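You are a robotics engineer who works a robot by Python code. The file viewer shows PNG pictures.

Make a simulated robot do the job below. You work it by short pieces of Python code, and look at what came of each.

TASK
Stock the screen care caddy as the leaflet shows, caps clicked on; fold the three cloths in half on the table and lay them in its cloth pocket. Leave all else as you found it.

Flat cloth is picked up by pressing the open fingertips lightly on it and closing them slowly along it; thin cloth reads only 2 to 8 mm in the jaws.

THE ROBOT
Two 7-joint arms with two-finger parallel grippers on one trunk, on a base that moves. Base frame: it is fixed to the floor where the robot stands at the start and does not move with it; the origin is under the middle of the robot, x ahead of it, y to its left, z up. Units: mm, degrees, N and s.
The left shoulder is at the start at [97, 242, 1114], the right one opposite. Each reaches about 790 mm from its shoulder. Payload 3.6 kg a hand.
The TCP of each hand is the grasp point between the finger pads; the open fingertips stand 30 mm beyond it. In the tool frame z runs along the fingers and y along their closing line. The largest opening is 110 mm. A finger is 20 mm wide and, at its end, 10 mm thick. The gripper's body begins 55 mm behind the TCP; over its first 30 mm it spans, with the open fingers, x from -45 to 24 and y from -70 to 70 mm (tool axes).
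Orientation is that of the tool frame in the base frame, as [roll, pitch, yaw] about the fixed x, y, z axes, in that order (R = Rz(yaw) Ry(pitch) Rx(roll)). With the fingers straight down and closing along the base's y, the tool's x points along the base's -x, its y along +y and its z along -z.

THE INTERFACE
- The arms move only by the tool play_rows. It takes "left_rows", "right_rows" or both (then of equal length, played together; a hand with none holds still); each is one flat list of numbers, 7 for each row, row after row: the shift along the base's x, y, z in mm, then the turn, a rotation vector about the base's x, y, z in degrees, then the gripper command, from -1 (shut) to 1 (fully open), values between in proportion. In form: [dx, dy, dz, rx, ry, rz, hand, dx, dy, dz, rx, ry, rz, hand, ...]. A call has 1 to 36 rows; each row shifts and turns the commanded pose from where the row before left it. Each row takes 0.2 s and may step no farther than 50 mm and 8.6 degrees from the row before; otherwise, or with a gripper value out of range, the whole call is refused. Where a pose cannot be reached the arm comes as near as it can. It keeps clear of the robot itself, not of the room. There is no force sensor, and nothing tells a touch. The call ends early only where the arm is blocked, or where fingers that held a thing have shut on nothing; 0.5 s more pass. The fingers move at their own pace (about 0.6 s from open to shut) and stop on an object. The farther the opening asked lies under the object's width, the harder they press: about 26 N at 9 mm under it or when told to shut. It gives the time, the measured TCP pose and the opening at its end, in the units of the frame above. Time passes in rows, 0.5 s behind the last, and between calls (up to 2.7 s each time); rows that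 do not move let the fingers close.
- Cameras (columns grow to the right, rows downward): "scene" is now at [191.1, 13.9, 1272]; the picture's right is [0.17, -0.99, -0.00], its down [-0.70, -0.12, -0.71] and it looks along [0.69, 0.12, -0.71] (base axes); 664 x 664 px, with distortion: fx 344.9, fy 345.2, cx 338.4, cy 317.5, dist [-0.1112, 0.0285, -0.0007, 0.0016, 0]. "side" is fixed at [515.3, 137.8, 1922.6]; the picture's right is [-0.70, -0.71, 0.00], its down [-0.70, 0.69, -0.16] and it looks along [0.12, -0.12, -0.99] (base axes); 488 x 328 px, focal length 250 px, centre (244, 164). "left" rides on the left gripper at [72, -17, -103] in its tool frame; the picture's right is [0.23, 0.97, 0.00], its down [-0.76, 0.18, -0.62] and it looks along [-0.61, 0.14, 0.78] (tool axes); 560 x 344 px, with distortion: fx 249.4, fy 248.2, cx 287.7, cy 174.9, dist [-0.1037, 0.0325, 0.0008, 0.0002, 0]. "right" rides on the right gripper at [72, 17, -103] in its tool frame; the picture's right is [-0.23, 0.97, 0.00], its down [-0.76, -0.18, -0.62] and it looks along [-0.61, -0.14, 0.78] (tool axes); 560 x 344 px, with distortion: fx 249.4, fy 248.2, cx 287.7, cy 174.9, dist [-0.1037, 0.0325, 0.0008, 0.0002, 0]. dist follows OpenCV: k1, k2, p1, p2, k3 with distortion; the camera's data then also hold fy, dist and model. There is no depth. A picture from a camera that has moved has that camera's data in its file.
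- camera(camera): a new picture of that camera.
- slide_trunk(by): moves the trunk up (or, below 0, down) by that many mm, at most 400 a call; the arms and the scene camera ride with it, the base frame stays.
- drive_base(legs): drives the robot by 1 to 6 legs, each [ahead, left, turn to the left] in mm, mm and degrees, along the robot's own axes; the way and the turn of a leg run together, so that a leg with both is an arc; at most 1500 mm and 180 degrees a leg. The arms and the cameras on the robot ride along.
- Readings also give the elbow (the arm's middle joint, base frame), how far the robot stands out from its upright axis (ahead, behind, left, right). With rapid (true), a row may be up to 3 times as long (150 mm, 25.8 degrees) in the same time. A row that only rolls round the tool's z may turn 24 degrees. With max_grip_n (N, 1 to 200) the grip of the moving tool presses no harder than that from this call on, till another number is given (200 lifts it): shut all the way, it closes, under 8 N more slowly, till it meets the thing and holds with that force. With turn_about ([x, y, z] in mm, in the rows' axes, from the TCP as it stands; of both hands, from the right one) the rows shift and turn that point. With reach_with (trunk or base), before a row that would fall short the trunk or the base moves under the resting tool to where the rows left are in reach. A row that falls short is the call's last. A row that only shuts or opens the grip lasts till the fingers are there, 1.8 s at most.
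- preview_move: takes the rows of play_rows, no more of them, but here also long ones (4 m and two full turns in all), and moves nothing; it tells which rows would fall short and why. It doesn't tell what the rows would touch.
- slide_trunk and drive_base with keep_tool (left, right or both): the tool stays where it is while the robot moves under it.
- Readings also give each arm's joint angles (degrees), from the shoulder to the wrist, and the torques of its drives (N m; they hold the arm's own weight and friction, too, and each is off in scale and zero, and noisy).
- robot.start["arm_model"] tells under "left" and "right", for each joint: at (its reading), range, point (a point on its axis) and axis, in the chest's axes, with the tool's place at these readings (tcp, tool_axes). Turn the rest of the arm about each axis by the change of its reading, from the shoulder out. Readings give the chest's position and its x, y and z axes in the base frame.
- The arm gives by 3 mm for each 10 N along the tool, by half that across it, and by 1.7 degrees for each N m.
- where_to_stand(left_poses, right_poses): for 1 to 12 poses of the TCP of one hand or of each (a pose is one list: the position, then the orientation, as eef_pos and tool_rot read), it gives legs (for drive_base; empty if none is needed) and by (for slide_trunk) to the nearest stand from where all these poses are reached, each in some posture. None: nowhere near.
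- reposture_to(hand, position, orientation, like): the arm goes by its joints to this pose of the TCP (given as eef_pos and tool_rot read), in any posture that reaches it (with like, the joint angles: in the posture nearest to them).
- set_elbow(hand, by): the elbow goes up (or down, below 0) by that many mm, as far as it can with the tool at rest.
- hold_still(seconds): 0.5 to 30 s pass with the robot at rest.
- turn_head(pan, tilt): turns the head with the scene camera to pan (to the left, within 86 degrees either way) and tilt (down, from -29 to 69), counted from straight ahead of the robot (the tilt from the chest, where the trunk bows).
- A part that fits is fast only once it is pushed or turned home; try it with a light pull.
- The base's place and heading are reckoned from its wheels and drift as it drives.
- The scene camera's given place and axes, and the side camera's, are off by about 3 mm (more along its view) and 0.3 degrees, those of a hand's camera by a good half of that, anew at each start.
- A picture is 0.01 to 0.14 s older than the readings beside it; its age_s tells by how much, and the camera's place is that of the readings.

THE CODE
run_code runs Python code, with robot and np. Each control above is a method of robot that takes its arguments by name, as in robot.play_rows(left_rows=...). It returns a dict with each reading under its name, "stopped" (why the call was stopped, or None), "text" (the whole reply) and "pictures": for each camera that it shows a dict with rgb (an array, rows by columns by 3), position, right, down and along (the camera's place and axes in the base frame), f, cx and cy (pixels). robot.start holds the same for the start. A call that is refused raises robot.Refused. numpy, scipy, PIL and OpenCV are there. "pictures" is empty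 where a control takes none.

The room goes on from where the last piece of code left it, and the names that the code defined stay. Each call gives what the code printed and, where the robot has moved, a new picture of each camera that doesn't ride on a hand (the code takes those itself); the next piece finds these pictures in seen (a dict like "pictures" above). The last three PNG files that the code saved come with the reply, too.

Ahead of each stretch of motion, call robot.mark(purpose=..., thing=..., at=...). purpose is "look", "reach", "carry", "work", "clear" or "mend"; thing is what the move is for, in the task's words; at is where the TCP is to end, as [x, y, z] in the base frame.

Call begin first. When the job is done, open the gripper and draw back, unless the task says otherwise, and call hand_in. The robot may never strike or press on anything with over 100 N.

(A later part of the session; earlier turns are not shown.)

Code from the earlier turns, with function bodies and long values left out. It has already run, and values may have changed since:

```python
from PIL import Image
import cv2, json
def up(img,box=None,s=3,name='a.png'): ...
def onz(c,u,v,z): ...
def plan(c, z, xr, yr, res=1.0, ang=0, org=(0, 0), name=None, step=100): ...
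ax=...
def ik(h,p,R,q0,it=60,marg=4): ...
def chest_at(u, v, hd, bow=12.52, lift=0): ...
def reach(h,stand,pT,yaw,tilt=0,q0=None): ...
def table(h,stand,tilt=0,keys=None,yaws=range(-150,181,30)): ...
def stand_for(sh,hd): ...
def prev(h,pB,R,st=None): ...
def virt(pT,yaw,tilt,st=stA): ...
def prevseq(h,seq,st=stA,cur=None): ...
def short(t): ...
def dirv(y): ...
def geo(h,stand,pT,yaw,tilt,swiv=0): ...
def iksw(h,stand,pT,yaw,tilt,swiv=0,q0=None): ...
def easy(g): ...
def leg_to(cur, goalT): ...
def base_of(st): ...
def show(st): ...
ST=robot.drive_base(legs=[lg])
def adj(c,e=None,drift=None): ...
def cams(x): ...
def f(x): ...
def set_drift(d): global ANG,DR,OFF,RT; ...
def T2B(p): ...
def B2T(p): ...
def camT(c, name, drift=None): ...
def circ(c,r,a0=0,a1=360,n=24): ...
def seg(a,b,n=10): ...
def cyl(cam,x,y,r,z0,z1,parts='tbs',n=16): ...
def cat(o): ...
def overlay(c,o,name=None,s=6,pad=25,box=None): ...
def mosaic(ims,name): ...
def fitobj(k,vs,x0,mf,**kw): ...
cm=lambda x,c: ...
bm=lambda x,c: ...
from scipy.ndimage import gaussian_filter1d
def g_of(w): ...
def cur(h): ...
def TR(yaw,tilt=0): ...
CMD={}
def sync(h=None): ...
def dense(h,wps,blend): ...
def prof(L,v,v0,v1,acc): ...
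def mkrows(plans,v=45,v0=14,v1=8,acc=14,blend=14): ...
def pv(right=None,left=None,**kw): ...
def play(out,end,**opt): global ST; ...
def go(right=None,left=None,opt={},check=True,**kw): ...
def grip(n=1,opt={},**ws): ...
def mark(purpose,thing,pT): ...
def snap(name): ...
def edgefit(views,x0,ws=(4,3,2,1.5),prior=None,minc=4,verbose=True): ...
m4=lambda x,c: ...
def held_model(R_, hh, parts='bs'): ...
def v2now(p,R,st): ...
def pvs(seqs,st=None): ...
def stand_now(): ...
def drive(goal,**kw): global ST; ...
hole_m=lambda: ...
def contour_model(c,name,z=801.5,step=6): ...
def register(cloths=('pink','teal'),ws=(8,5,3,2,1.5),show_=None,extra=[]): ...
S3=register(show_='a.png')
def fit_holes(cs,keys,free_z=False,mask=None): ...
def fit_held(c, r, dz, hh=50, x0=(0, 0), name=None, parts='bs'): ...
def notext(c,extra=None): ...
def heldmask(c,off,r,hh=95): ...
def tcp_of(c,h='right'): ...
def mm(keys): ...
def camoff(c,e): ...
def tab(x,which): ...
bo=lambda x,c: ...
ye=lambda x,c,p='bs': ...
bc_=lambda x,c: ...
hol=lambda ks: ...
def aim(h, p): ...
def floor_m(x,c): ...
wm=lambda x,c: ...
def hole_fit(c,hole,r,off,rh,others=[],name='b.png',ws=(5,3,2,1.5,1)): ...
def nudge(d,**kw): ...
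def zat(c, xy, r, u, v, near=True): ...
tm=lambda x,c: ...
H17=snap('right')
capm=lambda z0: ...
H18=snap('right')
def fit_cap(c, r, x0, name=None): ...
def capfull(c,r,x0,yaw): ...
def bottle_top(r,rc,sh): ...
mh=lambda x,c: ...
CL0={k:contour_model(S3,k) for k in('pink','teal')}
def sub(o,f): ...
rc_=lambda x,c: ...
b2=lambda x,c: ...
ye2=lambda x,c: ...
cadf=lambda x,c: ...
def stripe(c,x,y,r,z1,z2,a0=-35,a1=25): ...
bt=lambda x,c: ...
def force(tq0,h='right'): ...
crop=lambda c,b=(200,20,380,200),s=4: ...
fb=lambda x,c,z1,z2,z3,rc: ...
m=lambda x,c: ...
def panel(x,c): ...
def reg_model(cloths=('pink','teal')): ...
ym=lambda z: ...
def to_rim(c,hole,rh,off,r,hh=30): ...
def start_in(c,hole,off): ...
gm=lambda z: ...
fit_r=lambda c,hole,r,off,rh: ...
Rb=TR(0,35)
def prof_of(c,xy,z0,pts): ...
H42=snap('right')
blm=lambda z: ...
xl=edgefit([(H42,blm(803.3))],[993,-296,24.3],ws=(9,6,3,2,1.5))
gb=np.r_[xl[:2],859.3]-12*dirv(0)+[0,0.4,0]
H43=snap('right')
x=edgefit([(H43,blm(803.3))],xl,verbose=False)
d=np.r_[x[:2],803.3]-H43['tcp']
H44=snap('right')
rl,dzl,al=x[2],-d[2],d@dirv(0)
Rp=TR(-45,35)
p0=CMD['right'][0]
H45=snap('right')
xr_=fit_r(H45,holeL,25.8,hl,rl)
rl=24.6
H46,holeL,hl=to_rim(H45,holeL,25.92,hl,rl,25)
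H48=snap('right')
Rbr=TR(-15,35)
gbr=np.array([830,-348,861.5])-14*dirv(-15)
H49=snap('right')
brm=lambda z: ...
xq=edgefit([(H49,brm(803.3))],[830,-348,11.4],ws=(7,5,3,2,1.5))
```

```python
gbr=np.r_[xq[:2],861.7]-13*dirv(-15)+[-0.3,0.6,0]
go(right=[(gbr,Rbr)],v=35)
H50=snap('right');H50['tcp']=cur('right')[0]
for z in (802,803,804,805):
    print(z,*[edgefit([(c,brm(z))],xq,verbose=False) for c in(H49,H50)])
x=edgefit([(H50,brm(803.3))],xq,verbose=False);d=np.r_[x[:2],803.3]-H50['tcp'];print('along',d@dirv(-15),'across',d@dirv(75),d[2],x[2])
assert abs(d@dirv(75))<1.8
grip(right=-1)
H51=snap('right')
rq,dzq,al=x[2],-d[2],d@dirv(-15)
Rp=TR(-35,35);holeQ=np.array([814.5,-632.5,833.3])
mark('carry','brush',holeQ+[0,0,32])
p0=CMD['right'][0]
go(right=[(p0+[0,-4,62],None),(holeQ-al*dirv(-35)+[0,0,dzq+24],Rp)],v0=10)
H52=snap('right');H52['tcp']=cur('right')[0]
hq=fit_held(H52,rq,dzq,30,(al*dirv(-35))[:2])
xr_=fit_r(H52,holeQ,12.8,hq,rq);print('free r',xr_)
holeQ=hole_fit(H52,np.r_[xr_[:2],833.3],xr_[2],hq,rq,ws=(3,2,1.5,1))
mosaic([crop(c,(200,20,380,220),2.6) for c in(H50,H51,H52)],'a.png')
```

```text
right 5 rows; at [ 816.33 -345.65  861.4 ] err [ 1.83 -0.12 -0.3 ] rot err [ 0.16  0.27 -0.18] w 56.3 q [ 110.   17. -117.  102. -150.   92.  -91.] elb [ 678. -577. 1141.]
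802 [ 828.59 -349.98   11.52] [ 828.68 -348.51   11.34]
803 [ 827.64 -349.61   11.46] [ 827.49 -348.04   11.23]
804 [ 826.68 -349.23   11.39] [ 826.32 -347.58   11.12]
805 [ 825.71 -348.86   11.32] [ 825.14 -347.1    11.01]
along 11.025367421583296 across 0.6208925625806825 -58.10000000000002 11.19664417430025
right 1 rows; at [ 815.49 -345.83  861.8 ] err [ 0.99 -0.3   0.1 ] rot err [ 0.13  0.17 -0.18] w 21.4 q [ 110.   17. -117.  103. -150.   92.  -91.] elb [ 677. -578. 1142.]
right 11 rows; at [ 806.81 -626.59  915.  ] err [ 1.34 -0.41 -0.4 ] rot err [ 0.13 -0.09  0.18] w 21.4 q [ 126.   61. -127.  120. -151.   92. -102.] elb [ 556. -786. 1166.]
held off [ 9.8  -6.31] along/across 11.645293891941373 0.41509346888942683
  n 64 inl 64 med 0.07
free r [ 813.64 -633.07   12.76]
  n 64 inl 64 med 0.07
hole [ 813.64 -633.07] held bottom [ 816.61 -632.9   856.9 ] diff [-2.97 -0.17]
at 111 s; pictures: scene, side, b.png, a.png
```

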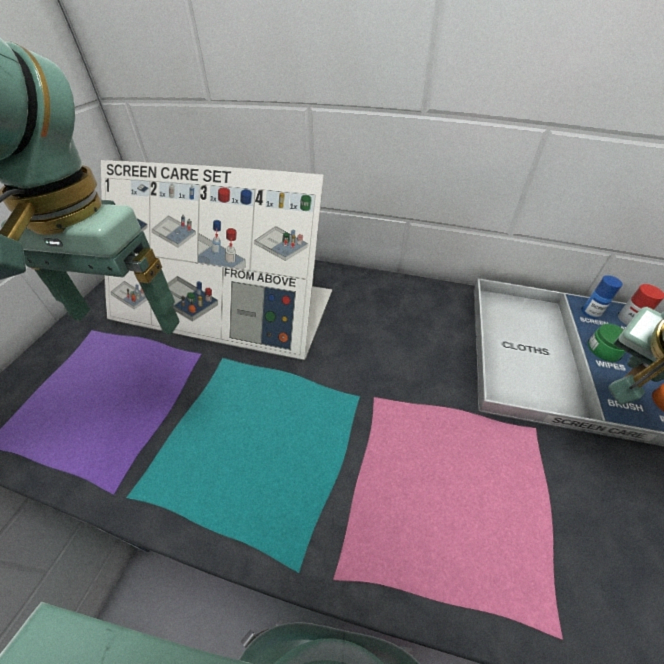

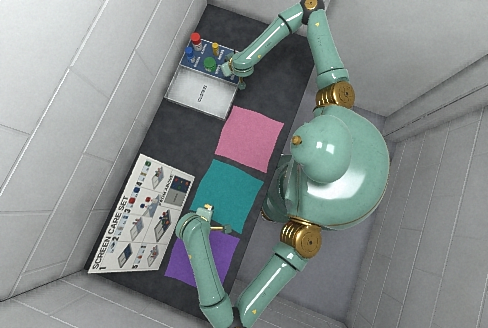

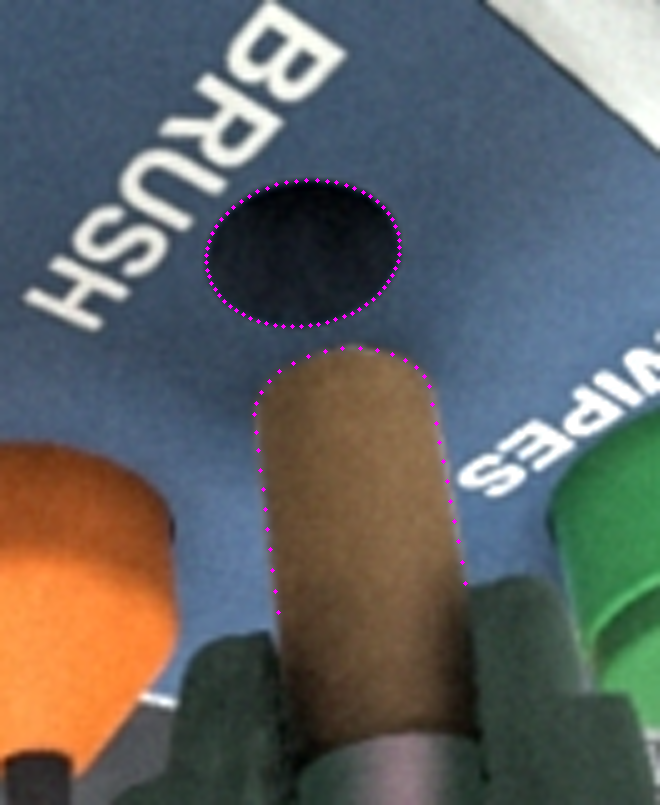

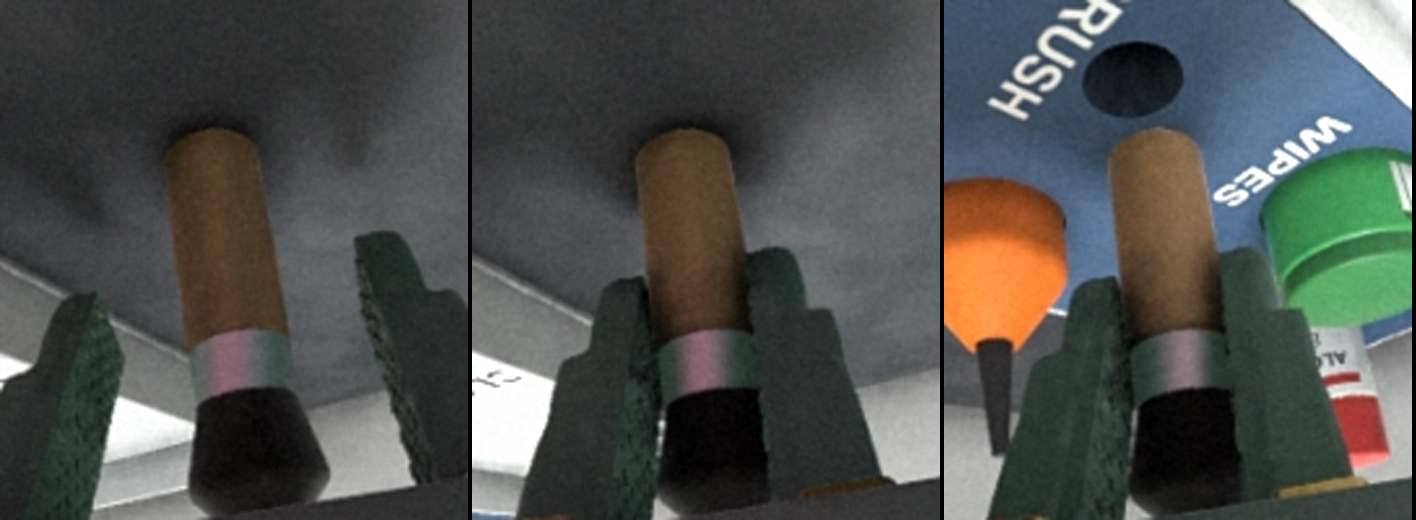

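```python
rq=11.28;hq=fit_held(H52,rq,58.7,30,hq[:2])
H53,holeQ,hq=to_rim(H52,holeQ,12.76,hq,rq,30)
H54=start_in(H53,holeQ,hq)
```

```text
held off [10.39 -6.84] along/across 12.435565475794196 0.32194916407237656
right 3 rows; at [ 803.9  -626.53  895.9 ] err [ 1.46 -0.66 -0.5 ] rot err [ 0.07 -0.05  0.22] w 21.4 q [ 123.   61. -128.  120. -153.   90.  -99.] elb [ 560. -786. 1158.]
held off [10.08 -6.6 ] along/across 12.043055503573997 0.32242448644619864
  n 33 inl 33 med 0.06
hole [ 813.85 -633.12] held bottom [ 813.97 -633.14  837.2 ] diff [-0.12  0.02]
right 3 rows; at [ 803.83 -626.18  884.9 ] err [ 1.5  -0.32 -0.5 ] rot err [ 0.07 -0.05  0.22] w 21.4 q [ 121.   60. -128.  119. -155.   89.  -98.] elb [ 562. -784. 1154.]
at 113 s; pictures: scene, side, a.png, b.png
```

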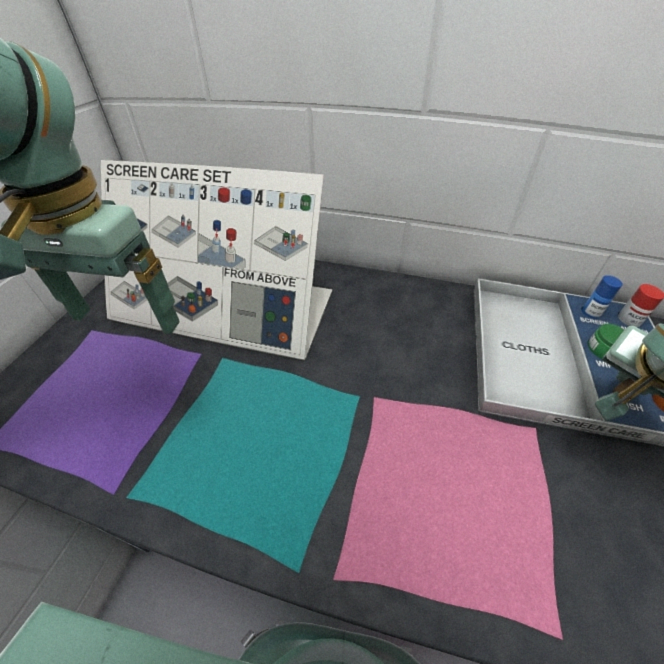

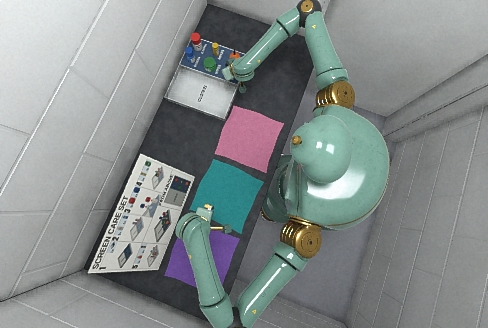

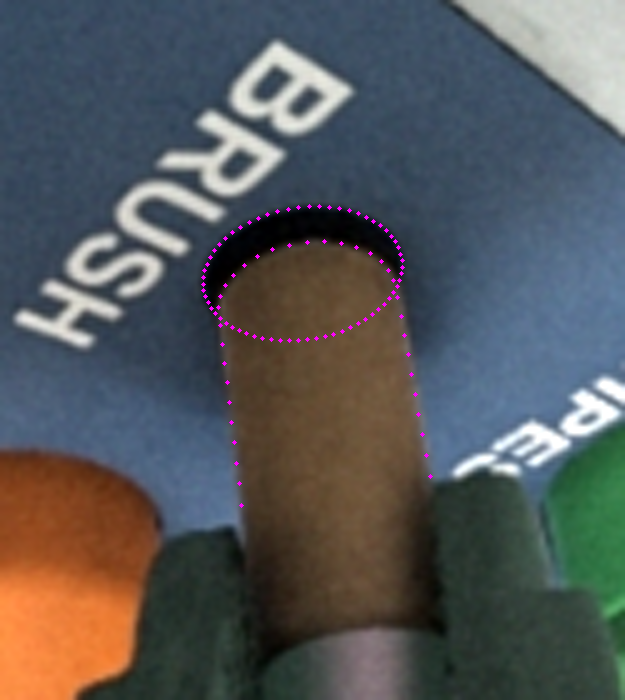

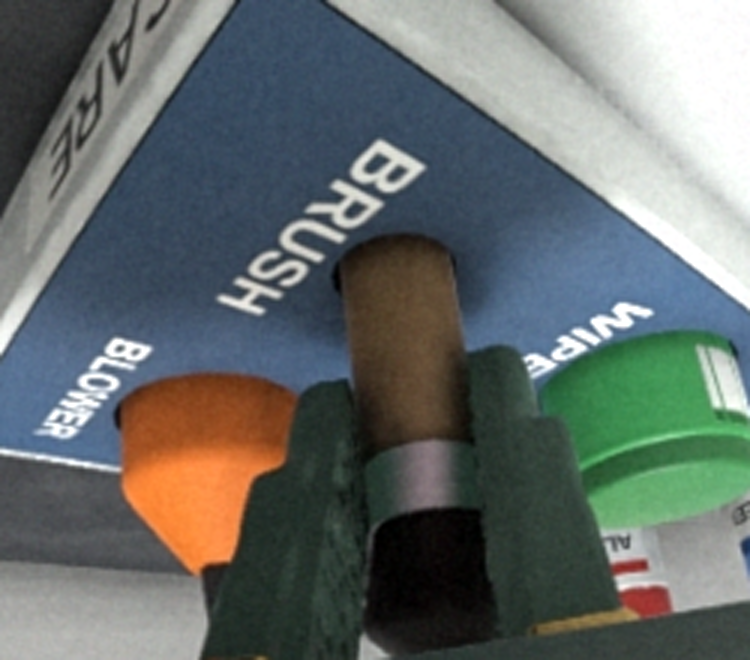

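```python
nudge(np.array([0,0,-18.3]),v=9,v0=8,v1=4)
mark('clear','brush',CMD['right'][0]-80*Rp[:,2])
grip(right=g_of(46))
H55=snap('right')
import matplotlib; matplotlib.use('Agg'); import matplotlib.pyplot as plt
def edge_pts(c,cols,r0,r1,z):
    im=c['rgb'].astype(float);out=[]
    for u in cols:
        p=im[r0:r1,u,0];p=gaussian_filter1d(p,.8);g=-np.diff(p);i=np.argmax(g);w=np.clip(g[max(0,i-2):i+3],0,None)
        out.append(onz(c,u,r0+.5+(w*np.arange(max(0,i-2),i+3)[:len(w)]).sum()/w.sum(),z))
    return np.array(out)
E=edge_pts(H18,range(3,505),55,84,804.5);E2=edge_pts(H17,range(66,432),40,62,804.5)
fig,ax=plt.subplots(2,1,figsize=(14,7))
for e in(E,E2):
    ax[0].plot(e[:,0],e[:,1],'.',ms=2);u=np.arange(e[:,0].min(),e[:,0].max(),1.);v=np.interp(u,e[:,0],e[:,1]);ax[1].plot(u,gaussian_filter1d(v,2,order=1))
ax[1].set_ylim(-.15,.15);fig.savefig('a.png')
```

```text
right 3 rows; at [ 803.79 -626.27  866.9 ] err [ 1.46 -0.42 -0.2 ] rot err [ 0.13 -0.09  0.28] w 21.4 q [ 119.   60. -128.  118. -156.   88.  -95.] elb [ 567. -782. 1146.]
right 1 rows; at [ 803.27 -626.48  866.1 ] err [ 0.93 -0.63 -1.  ] rot err [ 0.07 -0.05 -0.28] w 46.5 q [ 118.   60. -128.  118. -156.   88.  -95.] elb [ 567. -781. 1146.]
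Traceback (most recent call last):
  File "code67", line 6, in <module>
    import matplotlib; matplotlib.use('Agg'); import matplotlib.pyplot as plt
    ^^^^^^^^^^^^^^^^^
ModuleNotFoundError: No module named 'matplotlib'
at 114 s; pictures: scene, side
```

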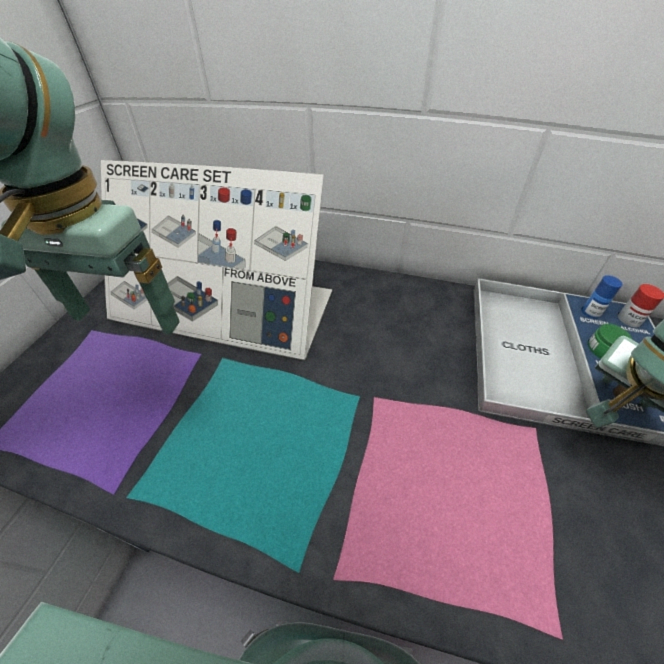

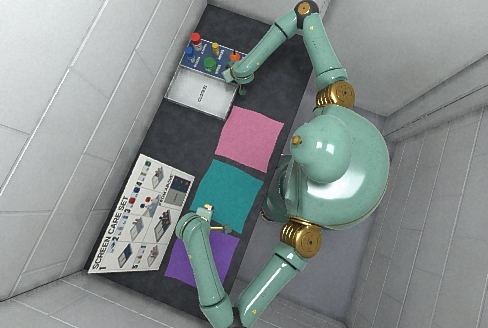

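```python
def edge_pts(c,cols,r0,r1,z):
    im=c['rgb'].astype(float);out=[]
    for u in cols:
        p=im[r0:r1,u,0];p=gaussian_filter1d(p,.8);g=-np.diff(p);i=np.argmax(g);w=np.clip(g[max(0,i-2):i+3],0,None)
        out.append(onz(c,u,r0+.5+(w*np.arange(max(0,i-2),i+3)[:len(w)]).sum()/w.sum(),z))
    return np.array(out)
E=edge_pts(H18,range(3,505),55,84,804.5);E2=edge_pts(H17,range(66,432),40,62,804.5)
im=np.full((420,1100,3),255,np.uint8)
for e,col in((E,(255,0,0)),(E2,(0,0,255))):
    for p in e: cv2.circle(im,(int((p[0]-480)*4),int(210+(p[1]+508)*30)),1,col,-1)
Image.fromarray(im).save('a.png')
S6=snap('scene')
_=plan(S6,801.5,(440,800),(-560,340),0.65,0,name='b.png',step=50)
def corners(c,name,z=801.5):
    X,_=contour_model(c,name,z,1)
    return {k:X[np.argmax(X[:,0]*a+X[:,1]*b)][:2] for k,(a,b) in dict(FL=(1,1),FR=(1,-1),NR=(-1,-1),NL=(-1,1)).items()}
for k in('pink','teal','purple'): print(k,corners(S6,k))
```

```text
pink {'FL': array([ 729.97, -257.42]), 'FR': array([ 735.67, -504.01]), 'NR': array([ 486.91, -508.34]), 'NL': array([ 481.13, -260.24])}
teal {'FL': array([735.55,  11.6 ]), 'FR': array([ 725.29, -231.41]), 'NR': array([ 477.04, -218.29]), 'NL': array([489.23,  27.74])}
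purple {'FL': array([724.44, 305.76]), 'FR': array([734.03,  58.72]), 'NR': array([486.68,  49.7 ]), 'NL': array([505.74, 299.31])}
at 114 s; pictures: a.png, b.png
```

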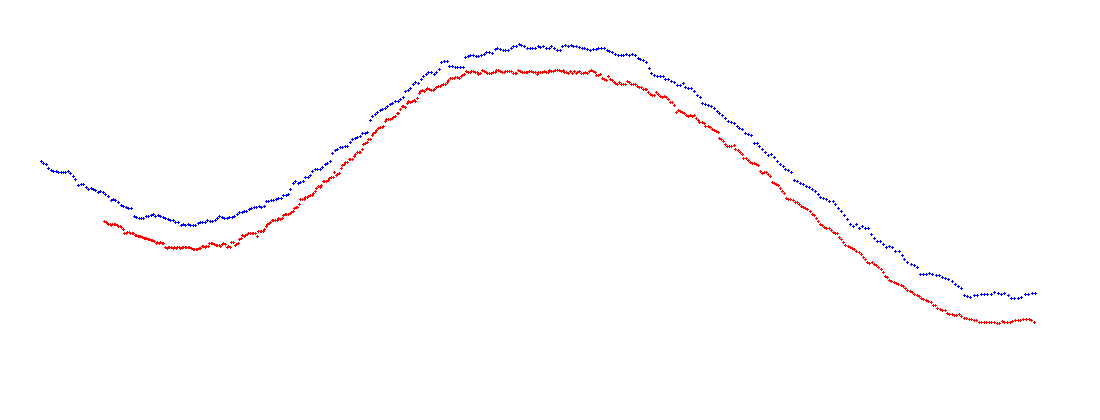

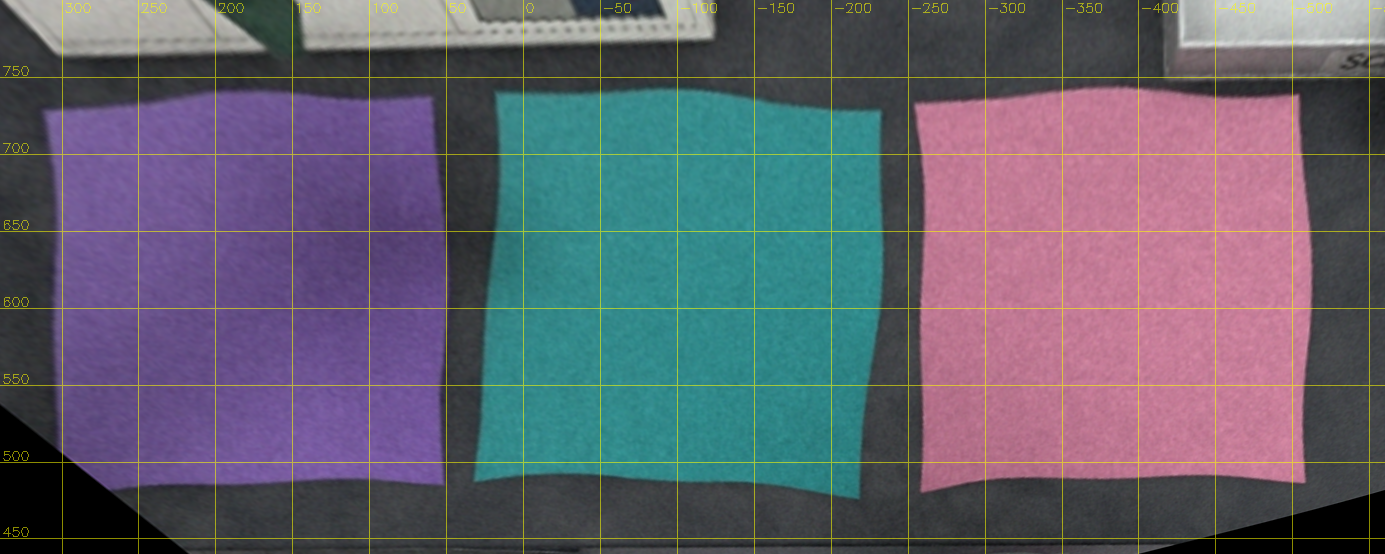

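```python
def gstr(h,st,p,y,t):
    q=geo(h,st,p,y,t);return 'None' if q is None else '%s d%.0f ab%.0f bend%.0f E(%.0f,%.0f)'%(h[0],q['d'],q['ab'],q['bend'],*q['E'][:2])
Pp=(130,-490,-20);K=(258,-555,-20);V0=TR(0,0)
for st,pts,t in((Pp,[(-482,833),(-380,930),(-262,850)],0),(K,[(-560,960),(-445,845)],17)):
    uf,un=(716,509) if t==0 else (990-30*np.sin(np.radians(t)),795-30*np.sin(np.radians(t)))
    for v,z in pts: print(gstr('left',st,[uf,v,z],0,t),'|',gstr('right',st,[un,v,z],0,t))
Rk=TR(0,17)
L=[([716,-330,960],V0,Pp),([716,-482,870],V0,Pp),([716,-482,833],V0,Pp),([716,-380,930],V0,Pp),([716,-262,850],V0,Pp),([716,-380,870],V0,Pp),([716,-380,833],V0,Pp),([716,-380,995],V0,Pp),([981,-560,985],Rk,K),([981,-560,950],Rk,K),([981,-445,845],Rk,K)]
Rr=[([560,-520,960],V0,Pp),([509,-482,870],V0,Pp),([509,-482,833],V0,Pp),([509,-380,930],V0,Pp),([509,-262,850],V0,Pp),([509,-380,870],V0,Pp),([509,-380,833],V0,Pp),([515,-380,995],V0,Pp),([786,-560,985],Rk,K),([786,-560,950],Rk,K),([786,-445,845],Rk,K)]
print(pvs({'left':L,'right':Rr}))
print(pvs({'left':L}),pvs({'right':Rr}))
```

```text
l d461 ab34 bend82 E(603,-219) | r d466 ab-18 bend82 E(448,-761)
l d421 ab52 bend91 E(570,-131) | r d524 ab-37 bend91 E(438,-660)
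l d420 ab67 bend83 E(509,-63) | None
l d533 ab25 bend82 E(744,-336) | r d530 ab-22 bend84 E(579,-806)
l d508 ab41 bend70 E(720,-247) | None
row 4, 5, 6, 7, 8, 9, 11 (row 4: joint 2 at its end ; short by 54.0 mm and 0.0 degrees
ok row 4, 5, 6, 7, 8, 9, 10, 11 (row 4: joint 2 at its end ; short by 54.0 mm and 0.0 degrees
at 114 s; pictures: scene, side
```

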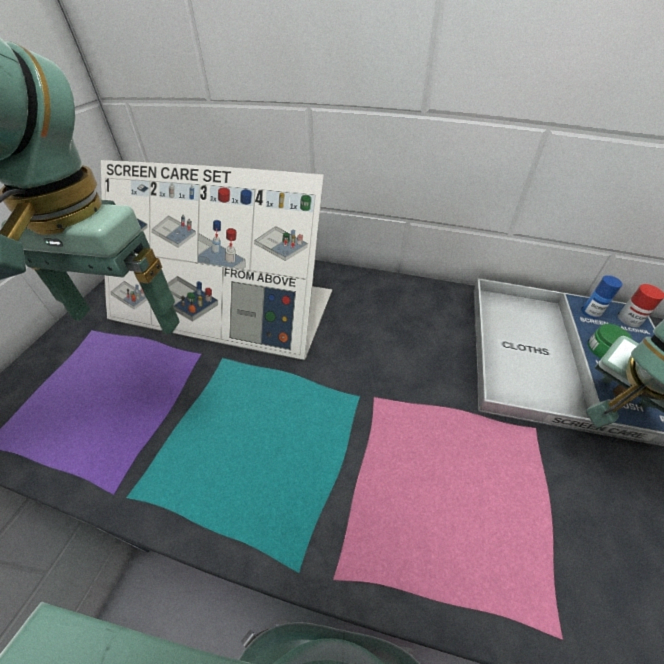

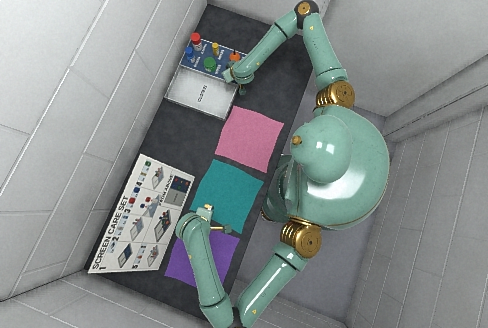

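```python
def cost(h,st,p,y,t):
    q=geo(h,st,p,y,t)
    if q is None: return -99
    E=q['E']
    return min((q['d']-290)/3,(590-q['d'])/2,q['ab']+20,74-q['ab'],114-q['bend'],(365-E[1])/3,((E[1]+925)/3 if E[0]>430 else (E[1]+1080)/3))
def search(poses,us,vs,hs,n=3):
    r=[(min(cost(h,(u,v,hd),p,y,t) for h,p,y,t in poses),u,v,hd) for u in us for v in vs for hd in hs]
    return [tuple(np.round(a,1).tolist()) for a in sorted(r,reverse=True)[:n]]
for far,near in(('left','right'),('right','left')):
    print('far',far)
    for nm,vs_ in(('pink',(-485,-380,-262)),('teal',(-205,-100,20)),('purple',(75,-50,-170))):
        poses=[(h,[u,v,z],0,0) for h,u in((far,716),(near,509)) for v,z in zip(vs_,(833,935,845))]
        print(' ',nm,search(poses,range(60,200,20),range(vs_[1]-220,vs_[1]+120,20),range(-20,26,5)))
    for tf,tn in((15,0),(20,10),(25,0),(25,15),(30,0),(30,20)):
        poses=[(h,[u-30*np.sin(np.radians(t)),v,z],0,t) for h,u,t in((far,990,tf),(near,797,tn)) for v,z in((-550,960),(-445,845))]
        print('  pocket',tf,tn,search(poses,(250,268),range(-640,-340,20),range(-25,26,5),2))
```

```text
far left
  pink [(6.4, 180.0, -280.0, -15.0), (4.5, 180.0, -320.0, -10.0), (3.7, 160.0, -320.0, -10.0)]
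  teal [(6.4, 180.0, 0.0, -15.0), (4.5, 180.0, -40.0, -10.0), (3.7, 160.0, -40.0, -10.0)]
  purple [(2.5, 180.0, 50.0, -15.0), (2.0, 180.0, 10.0, -10.0), (1.9, 160.0, 30.0, -15.0)]
  pocket 15 0 [(-5.2, 268.0, -540.0, -5.0), (-5.5, 268.0, -500.0, -10.0)]
  pocket 20 10 [(2.4, 268.0, -440.0, -15.0), (2.4, 268.0, -400.0, -20.0)]
  pocket 25 0 [(3.3, 268.0, -460.0, -10.0), (2.9, 268.0, -500.0, -5.0)]
  pocket 25 15 [(5.4, 268.0, -480.0, -10.0), (5.3, 268.0, -520.0, -5.0)]
  pocket 30 0 [(5.7, 268.0, -440.0, -10.0), (5.3, 268.0, -480.0, -5.0)]
  pocket 30 20 [(10.4, 268.0, -420.0, -15.0), (10.3, 268.0, -460.0, -10.0)]
far right
  pink [(7.7, 180.0, -500.0, 20.0), (6.2, 180.0, -540.0, 25.0), (6.0, 180.0, -520.0, 25.0)]
  teal [(7.7, 180.0, -220.0, 20.0), (6.0, 180.0, -240.0, 25.0), (5.6, 160.0, -180.0, 15.0)]
  purple [(5.0, 180.0, -170.0, 20.0), (3.4, 180.0, -190.0, 25.0), (2.9, 160.0, -130.0, 15.0)]
  pocket 15 0 [(-4.4, 268.0, -540.0, 15.0), (-5.9, 268.0, -580.0, 20.0)]
  pocket 20 10 [(1.5, 268.0, -500.0, 10.0), (1.2, 268.0, -540.0, 15.0)]
  pocket 25 0 [(1.6, 268.0, -480.0, 5.0), (0.9, 268.0, -520.0, 10.0)]
  pocket 25 15 [(4.7, 268.0, -560.0, 15.0), (4.3, 268.0, -600.0, 20.0)]
  pocket 30 0 [(5.0, 268.0, -540.0, 10.0), (4.5, 268.0, -500.0, 5.0)]
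  pocket 30 20 [(8.4, 268.0, -560.0, 15.0), (8.2, 268.0, -520.0, 10.0)]
at 114 s; pictures: none, as the robot has not moved
```

```python
print(stand_now(),CMD['left'][0])
for Pp,K in (((165,-480,18),(266,-545,15)),((150,-470,17),(266,-550,17)),((170,-460,14),(266,-540,14))):
  for tf,tn in((27,12),):
    Rf,Rn=TR(0,tf),TR(0,tn);uf,un=990-30*np.sin(np.radians(tf)),797-30*np.sin(np.radians(tn))
    Rr=[([740,-560,945],TR(-25,25),None),([716,-470,930],V0,Pp),([716,-482,833],V0,Pp),([716,-380,930],V0,Pp),([716,-262,850],V0,Pp),([716,-380,870],V0,Pp),([716,-380,833],V0,Pp),([716,-380,995],V0,Pp),([uf,-555,985],Rf,K),([uf,-555,950],Rf,K),([uf,-445,845],Rf,K)]
    L=[([600,-100,990],V0,None),([520,-440,920],V0,Pp),([509,-482,833],V0,Pp),([509,-380,930],V0,Pp),([509,-262,850],V0,Pp),([509,-380,870],V0,Pp),([509,-380,833],V0,Pp),([515,-380,995],V0,Pp),([un,-555,985],Rn,K),([un,-555,950],Rn,K),([un,-445,845],Rn,K)]
    print(Pp,K,pvs({'left':L,'right':Rr}),'| L',pvs({'left':L}),'| R',pvs({'right':Rr}))
```

```text
[ 247.74 -310.53    5.46] [ 625.39   22.99 1039.6 ]
(165, -480, 18) (266, -545, 15) ok | L ok | R ok
(150, -470, 17) (266, -550, 17) ok | L ok | R ok
(170, -460, 14) (266, -540, 14) ok | L ok | R ok
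at 114 s; pictures: scene, side
```

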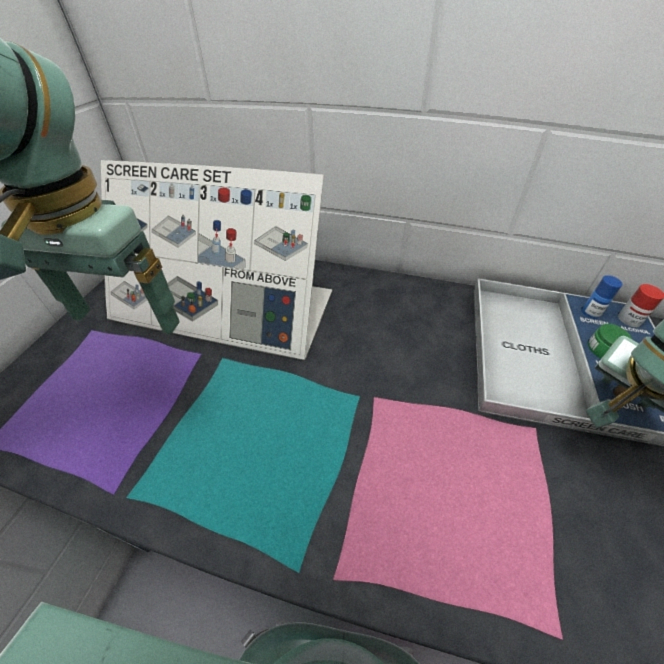

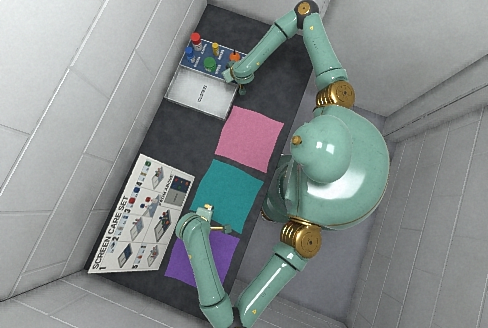

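```python
Pp=(162,-478,17);K=(266,-545,15)
mark('reach','pink cloth',[716,-482,833])
pr,Rr_=v2now([712,-470,945],V0,Pp);pl,Rl_=v2now([515,-450,945],V0,Pp)
go(right=[(CMD['right'][0]-95*Rp[:,2],None),(pr,Rr_,g_of(44))],left=[(pl,Rl_,g_of(44))])
drive(Pp)
OPEN=[]
S7=register(show_='a.png')
HL=snap('left');HR=snap('right')
mosaic([cv2.resize(c['rgb'],None,fx=1.4,fy=1.4) for c in(HL,HR)],'b.png')
```

```text
right 12 rows; at [ 789.16 -412.99  944.1 ] err [ 0.93 -0.29 -0.9 ] rot err [-0.22 -0.06  0.1 ] w 43.6 q [ 118.   33. -108.   97. -107.   96. -131.] elb [ 649. -662. 1180.]
left 12 rows; at [ 598.22 -354.3   945.9 ] err [-0.98 -0.6   0.9 ] rot err [ 0.08 -0.12  0.2 ] w 45.8 q [ 111.   -1.  -93.  107.  129. -102.  123.] elb [ 631.  -69. 1160.]
leg [-116.86 -147.73   11.54] stopped None stand [ 161.17 -478.28   16.98] R [ 712.43 -470.27  944.4 ] L [ 513.86 -451.17  945.4 ]
  n 228 inl 198 med 0.25
drift step [-0.39  3.31  0.12] stand [ 162.16 -475.09   17.09]
at 119 s; pictures: scene, side, a.png, b.png
```

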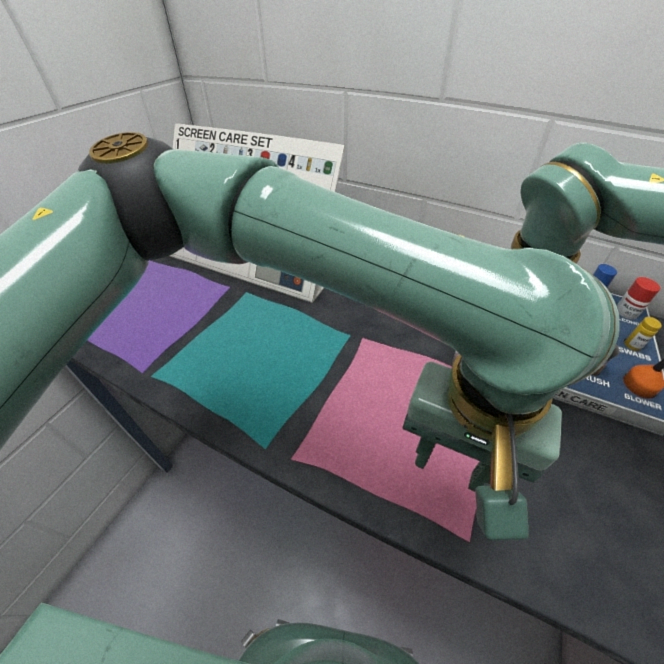

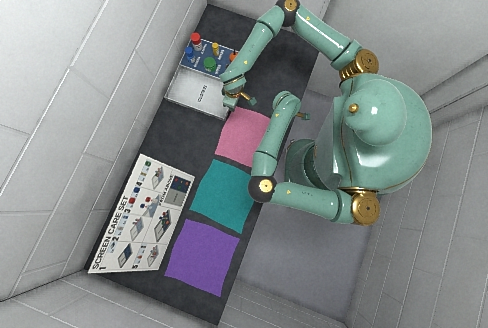

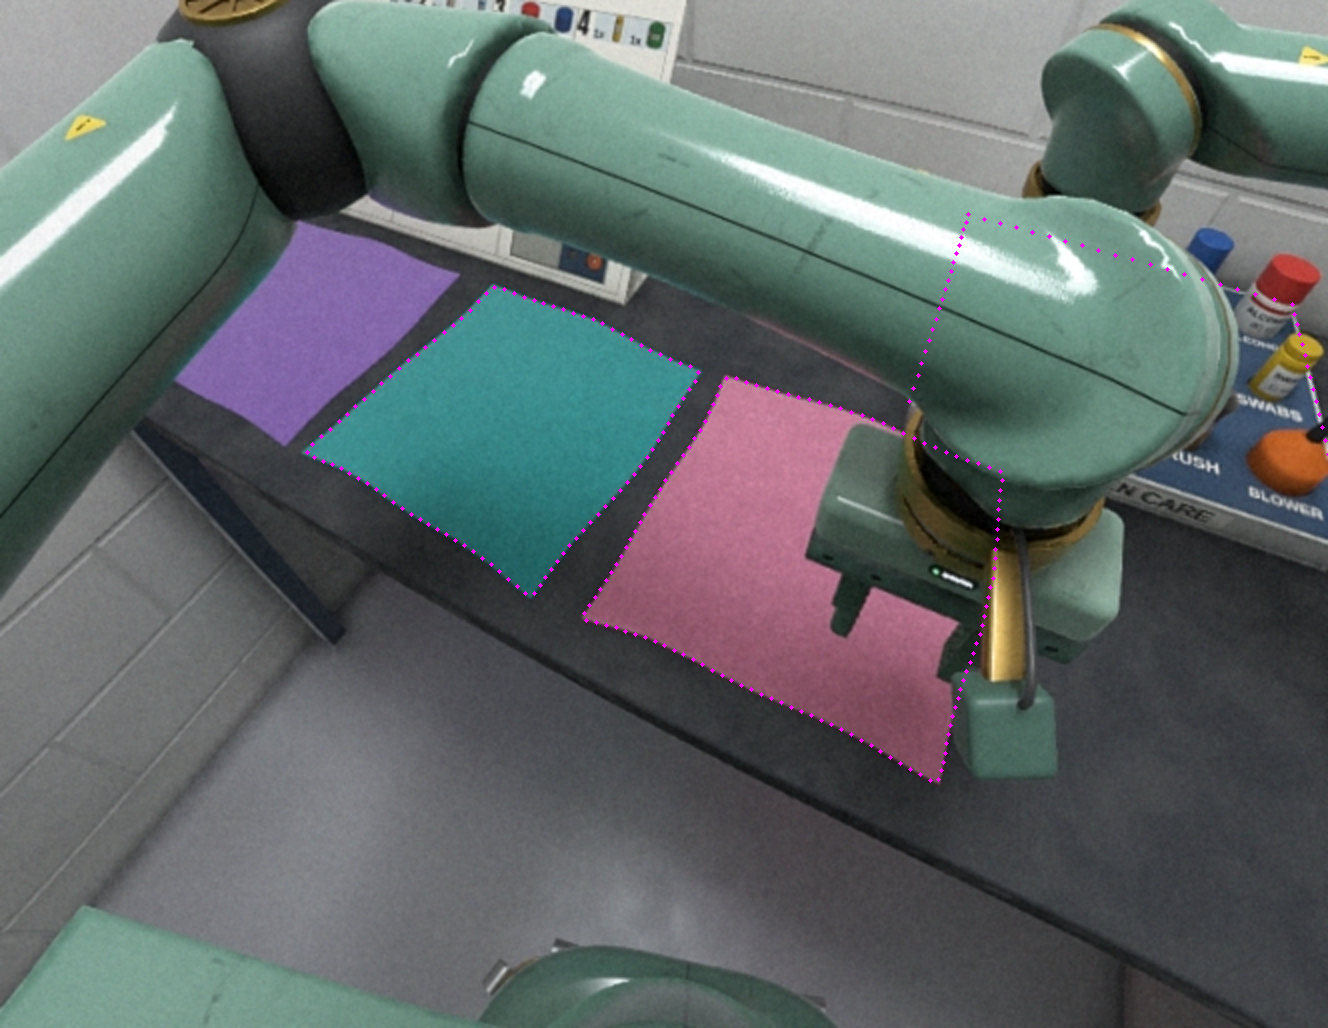

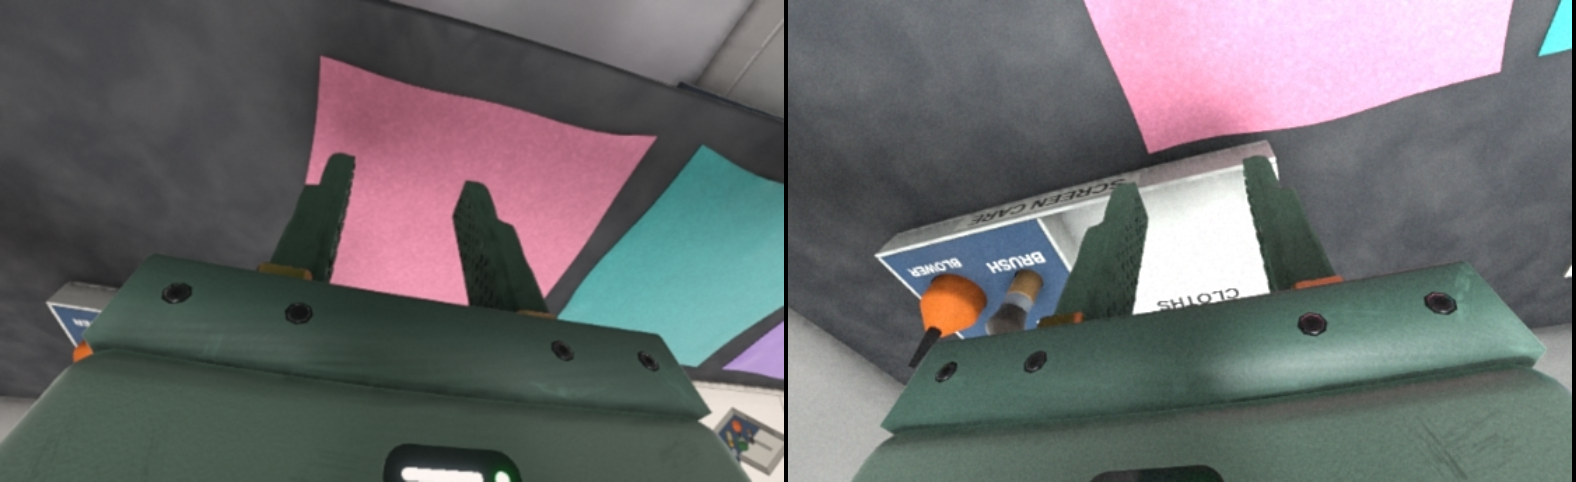

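```python
def gripmask(c):
    im=cv2.GaussianBlur(c['rgb'],(5,5),0).astype(int);g=((im[...,1]-im[...,0]>6)&(im[...,1]-im[...,2]>1)&(im[...,1]<150)&(im[...,1]-im[...,0]<60)).astype(np.uint8)
    g[190:]=1
    return 1-cv2.dilate(cv2.morphologyEx(g,cv2.MORPH_OPEN,np.ones((3,3),np.uint8)),np.ones((9,9),np.uint8))
def hand_off(c,models,ws=(9,6,4,2,1.5),x0=(0,0,3)):
    def mf(x,c):
        o=[]
        for a,b in models:
            k=((a-c['position'])@c['along']>60)&(np.linalg.norm((a-c['position'])-np.outer((a-c['position'])@c['along'],c['along']),axis=1)<1.5*((a-c['position'])@c['along']));o.append((a[k]+x,b[k]))
        return o
    x=edgefit([(c,mf,gripmask(c))],x0,ws=ws,minc=8);return x,overlay(c,mf(x,c),None,1.4,box=(0,0,560,260))
CL0['pink']=contour_model(S3,'pink',step=3)
oL,i1=hand_off(HL,[CL0['pink'],CL0['teal']]);oR,i2=hand_off(HR,[CL0['pink'],CL0['teal']]);print('left',oL,'right',oR)
mosaic([i1,i2],'a.png')
X=CL0['pink'][0]
def edge_v(X,u,side):
    k=(np.abs(X[:,0]-u)<8)&(side*(X[:,1]-X[:,1].mean())>80);return X[k,1].mean()
def edge_u(X,v,side):
    k=(np.abs(X[:,1]-v)<8)&(side*(X[:,0]-X[:,0].mean())>80);return X[k,0].mean()
print([edge_v(X,u,s) for u in(510,715) for s in(-1,1)],[edge_u(X,v,s) for v in(-480,-380,-280) for s in(-1,1)])
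```

```text
n 157 inl 148 med 0.26
  n 84 inl 51 med 0.39
left [5.89 2.19 2.39] right [-0.77 -1.38  1.47]
[np.float64(-506.6277936072988), np.float64(-258.69146400290265), np.float64(-505.2659596628295), np.float64(-256.69277155613804)] [np.float64(488.4533236208778), np.float64(736.5779394980635), np.float64(489.19743165938183), np.float64(743.4573149871177), np.float64(484.6271492137681), np.float64(734.3623021626281)]
at 119 s; pictures: a.png
```

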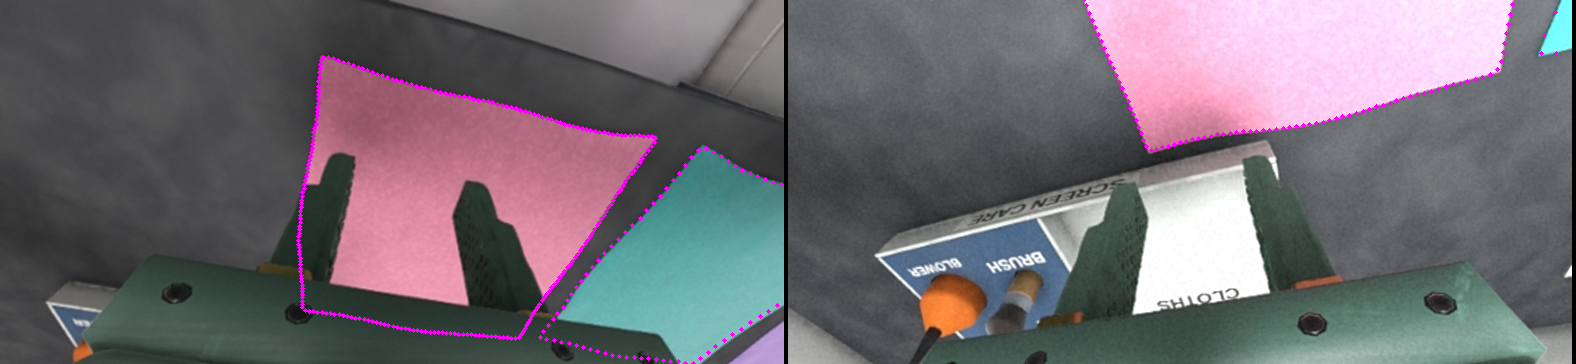

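```python
pl=np.array([510.5+5.9,-476.6+2.2,832.3]);pr=np.array([714.6-0.8,-475.3-1.4,832.3])
tqL=np.array(ST['left_joint torques']);tqR=np.array(ST['right_joint torques'])
go(right=[(pr+[0,0,25],V0),(pr,V0)],left=[(pl+[0,0,25],V0),(pl,V0)],v=30,v1=3,acc=8)
print(np.array(ST['left_joint torques'])-tqL,np.array(ST['right_joint torques'])-tqR)
def both(name='b.png',s=1.4,box=(0,0,560,344)):
    global HL,HR
    HL=snap('left');HR=snap('right');mosaic([crop(c,box,s) for c in(HL,HR)],name)
both(s=2.4,box=(130,20,460,220))
```

```text
right 7 rows; at [ 714.36 -476.49  831.9 ] err [ 0.56  0.21 -0.4 ] rot err [-0.1  -0.1   0.18] w 43.6 q [ 106.   33. -111.   96. -114.   84. -125.] elb [ 633. -737. 1118.]
left 7 rows; at [ 516.44 -473.75  833.5 ] err [0.04 0.65 1.2 ] rot err [ 0.2  -0.1   0.28] w 43.3 q [  97.   -7. -102.  100.  111.  -96.  121.] elb [ 495. -191. 1078.]
[-0.8  -2.44 -0.71  0.59 -0.11  0.14  0.06] [ 0.75  0.66 -0.17  1.28 -0.06  0.07  0.07]
at 121 s; pictures: scene, side, b.png
```

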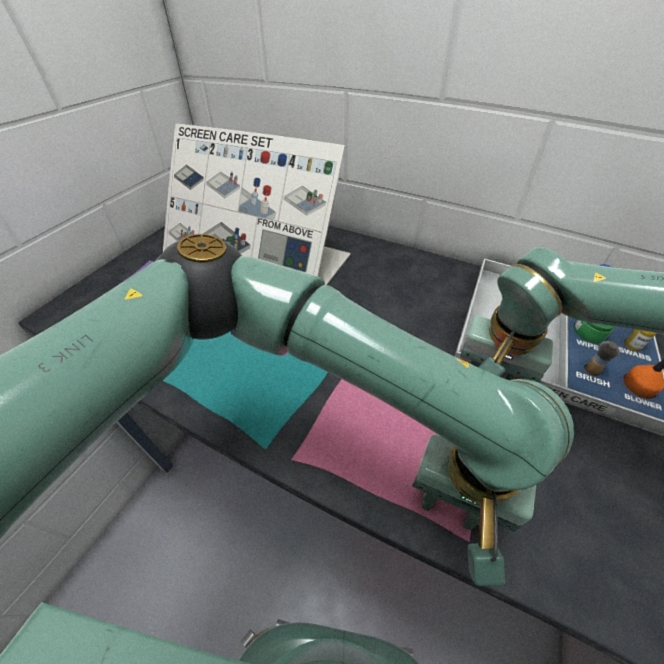

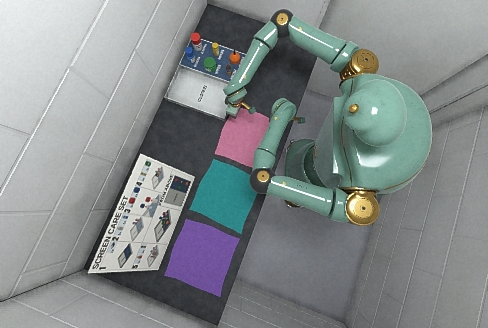

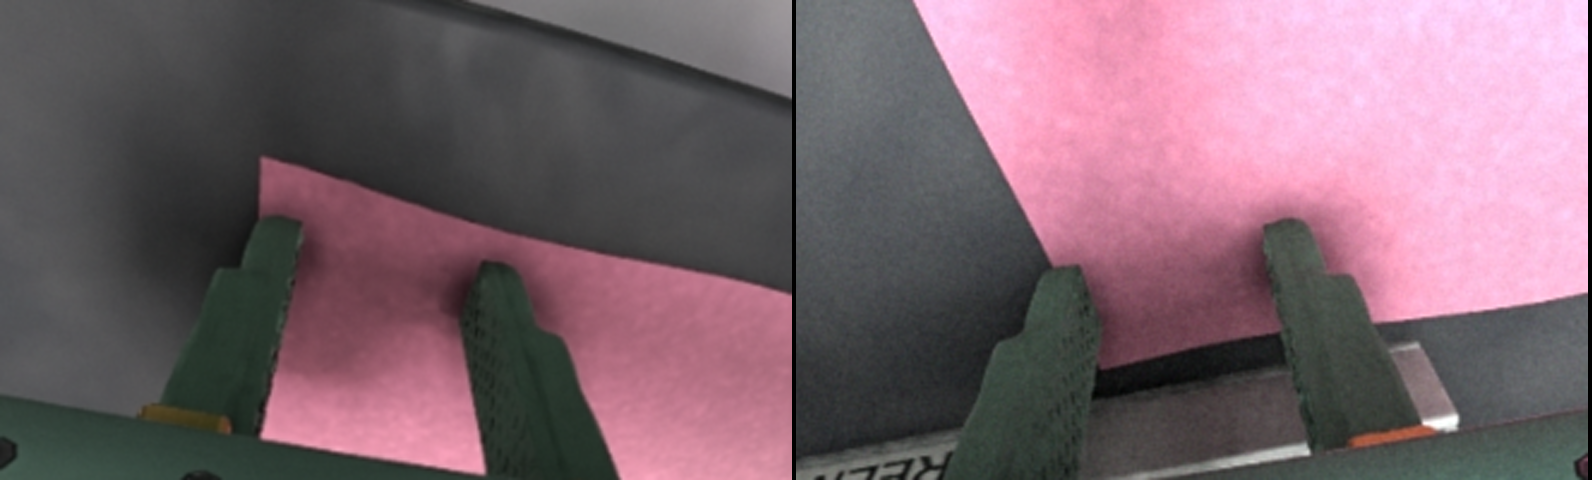

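```python
def nudge2(dl,dr,**kw):
    kw.setdefault('check',False)
    return go(left=[(CMD['left'][0]+dl,None)],right=[(CMD['right'][0]+dr,None)],**kw)
nudge2([0,0,-1.5],[0,0,-2.8],v=3,v0=3,v1=3)
print(np.array(ST['left_joint torques'])-tqL,np.array(ST['right_joint torques'])-tqR)
both(s=2.4,box=(130,20,460,220))
```

```text
right 1 rows; at [ 714.27 -476.45  831.4 ] err [0.47 0.25 1.9 ] rot err [-0.1  -0.2   0.18] w 43.6 q [ 105.   33. -111.   96. -114.   84. -125.] elb [ 633. -737. 1118.]
left 1 rows; at [ 516.44 -473.75  833.4 ] err [0.04 0.65 2.6 ] rot err [ 0.2  -0.2   0.28] w 43.4 q [  97.   -7. -102.  100.  111.  -96.  121.] elb [ 495. -191. 1078.]
[-2.41 -2.76 -0.8   0.48 -0.11  0.11  0.06] [-1.68  0.25 -1.07  0.57  0.01 -0.15 -0.02]
at 121 s; pictures: scene, side, b.png
```

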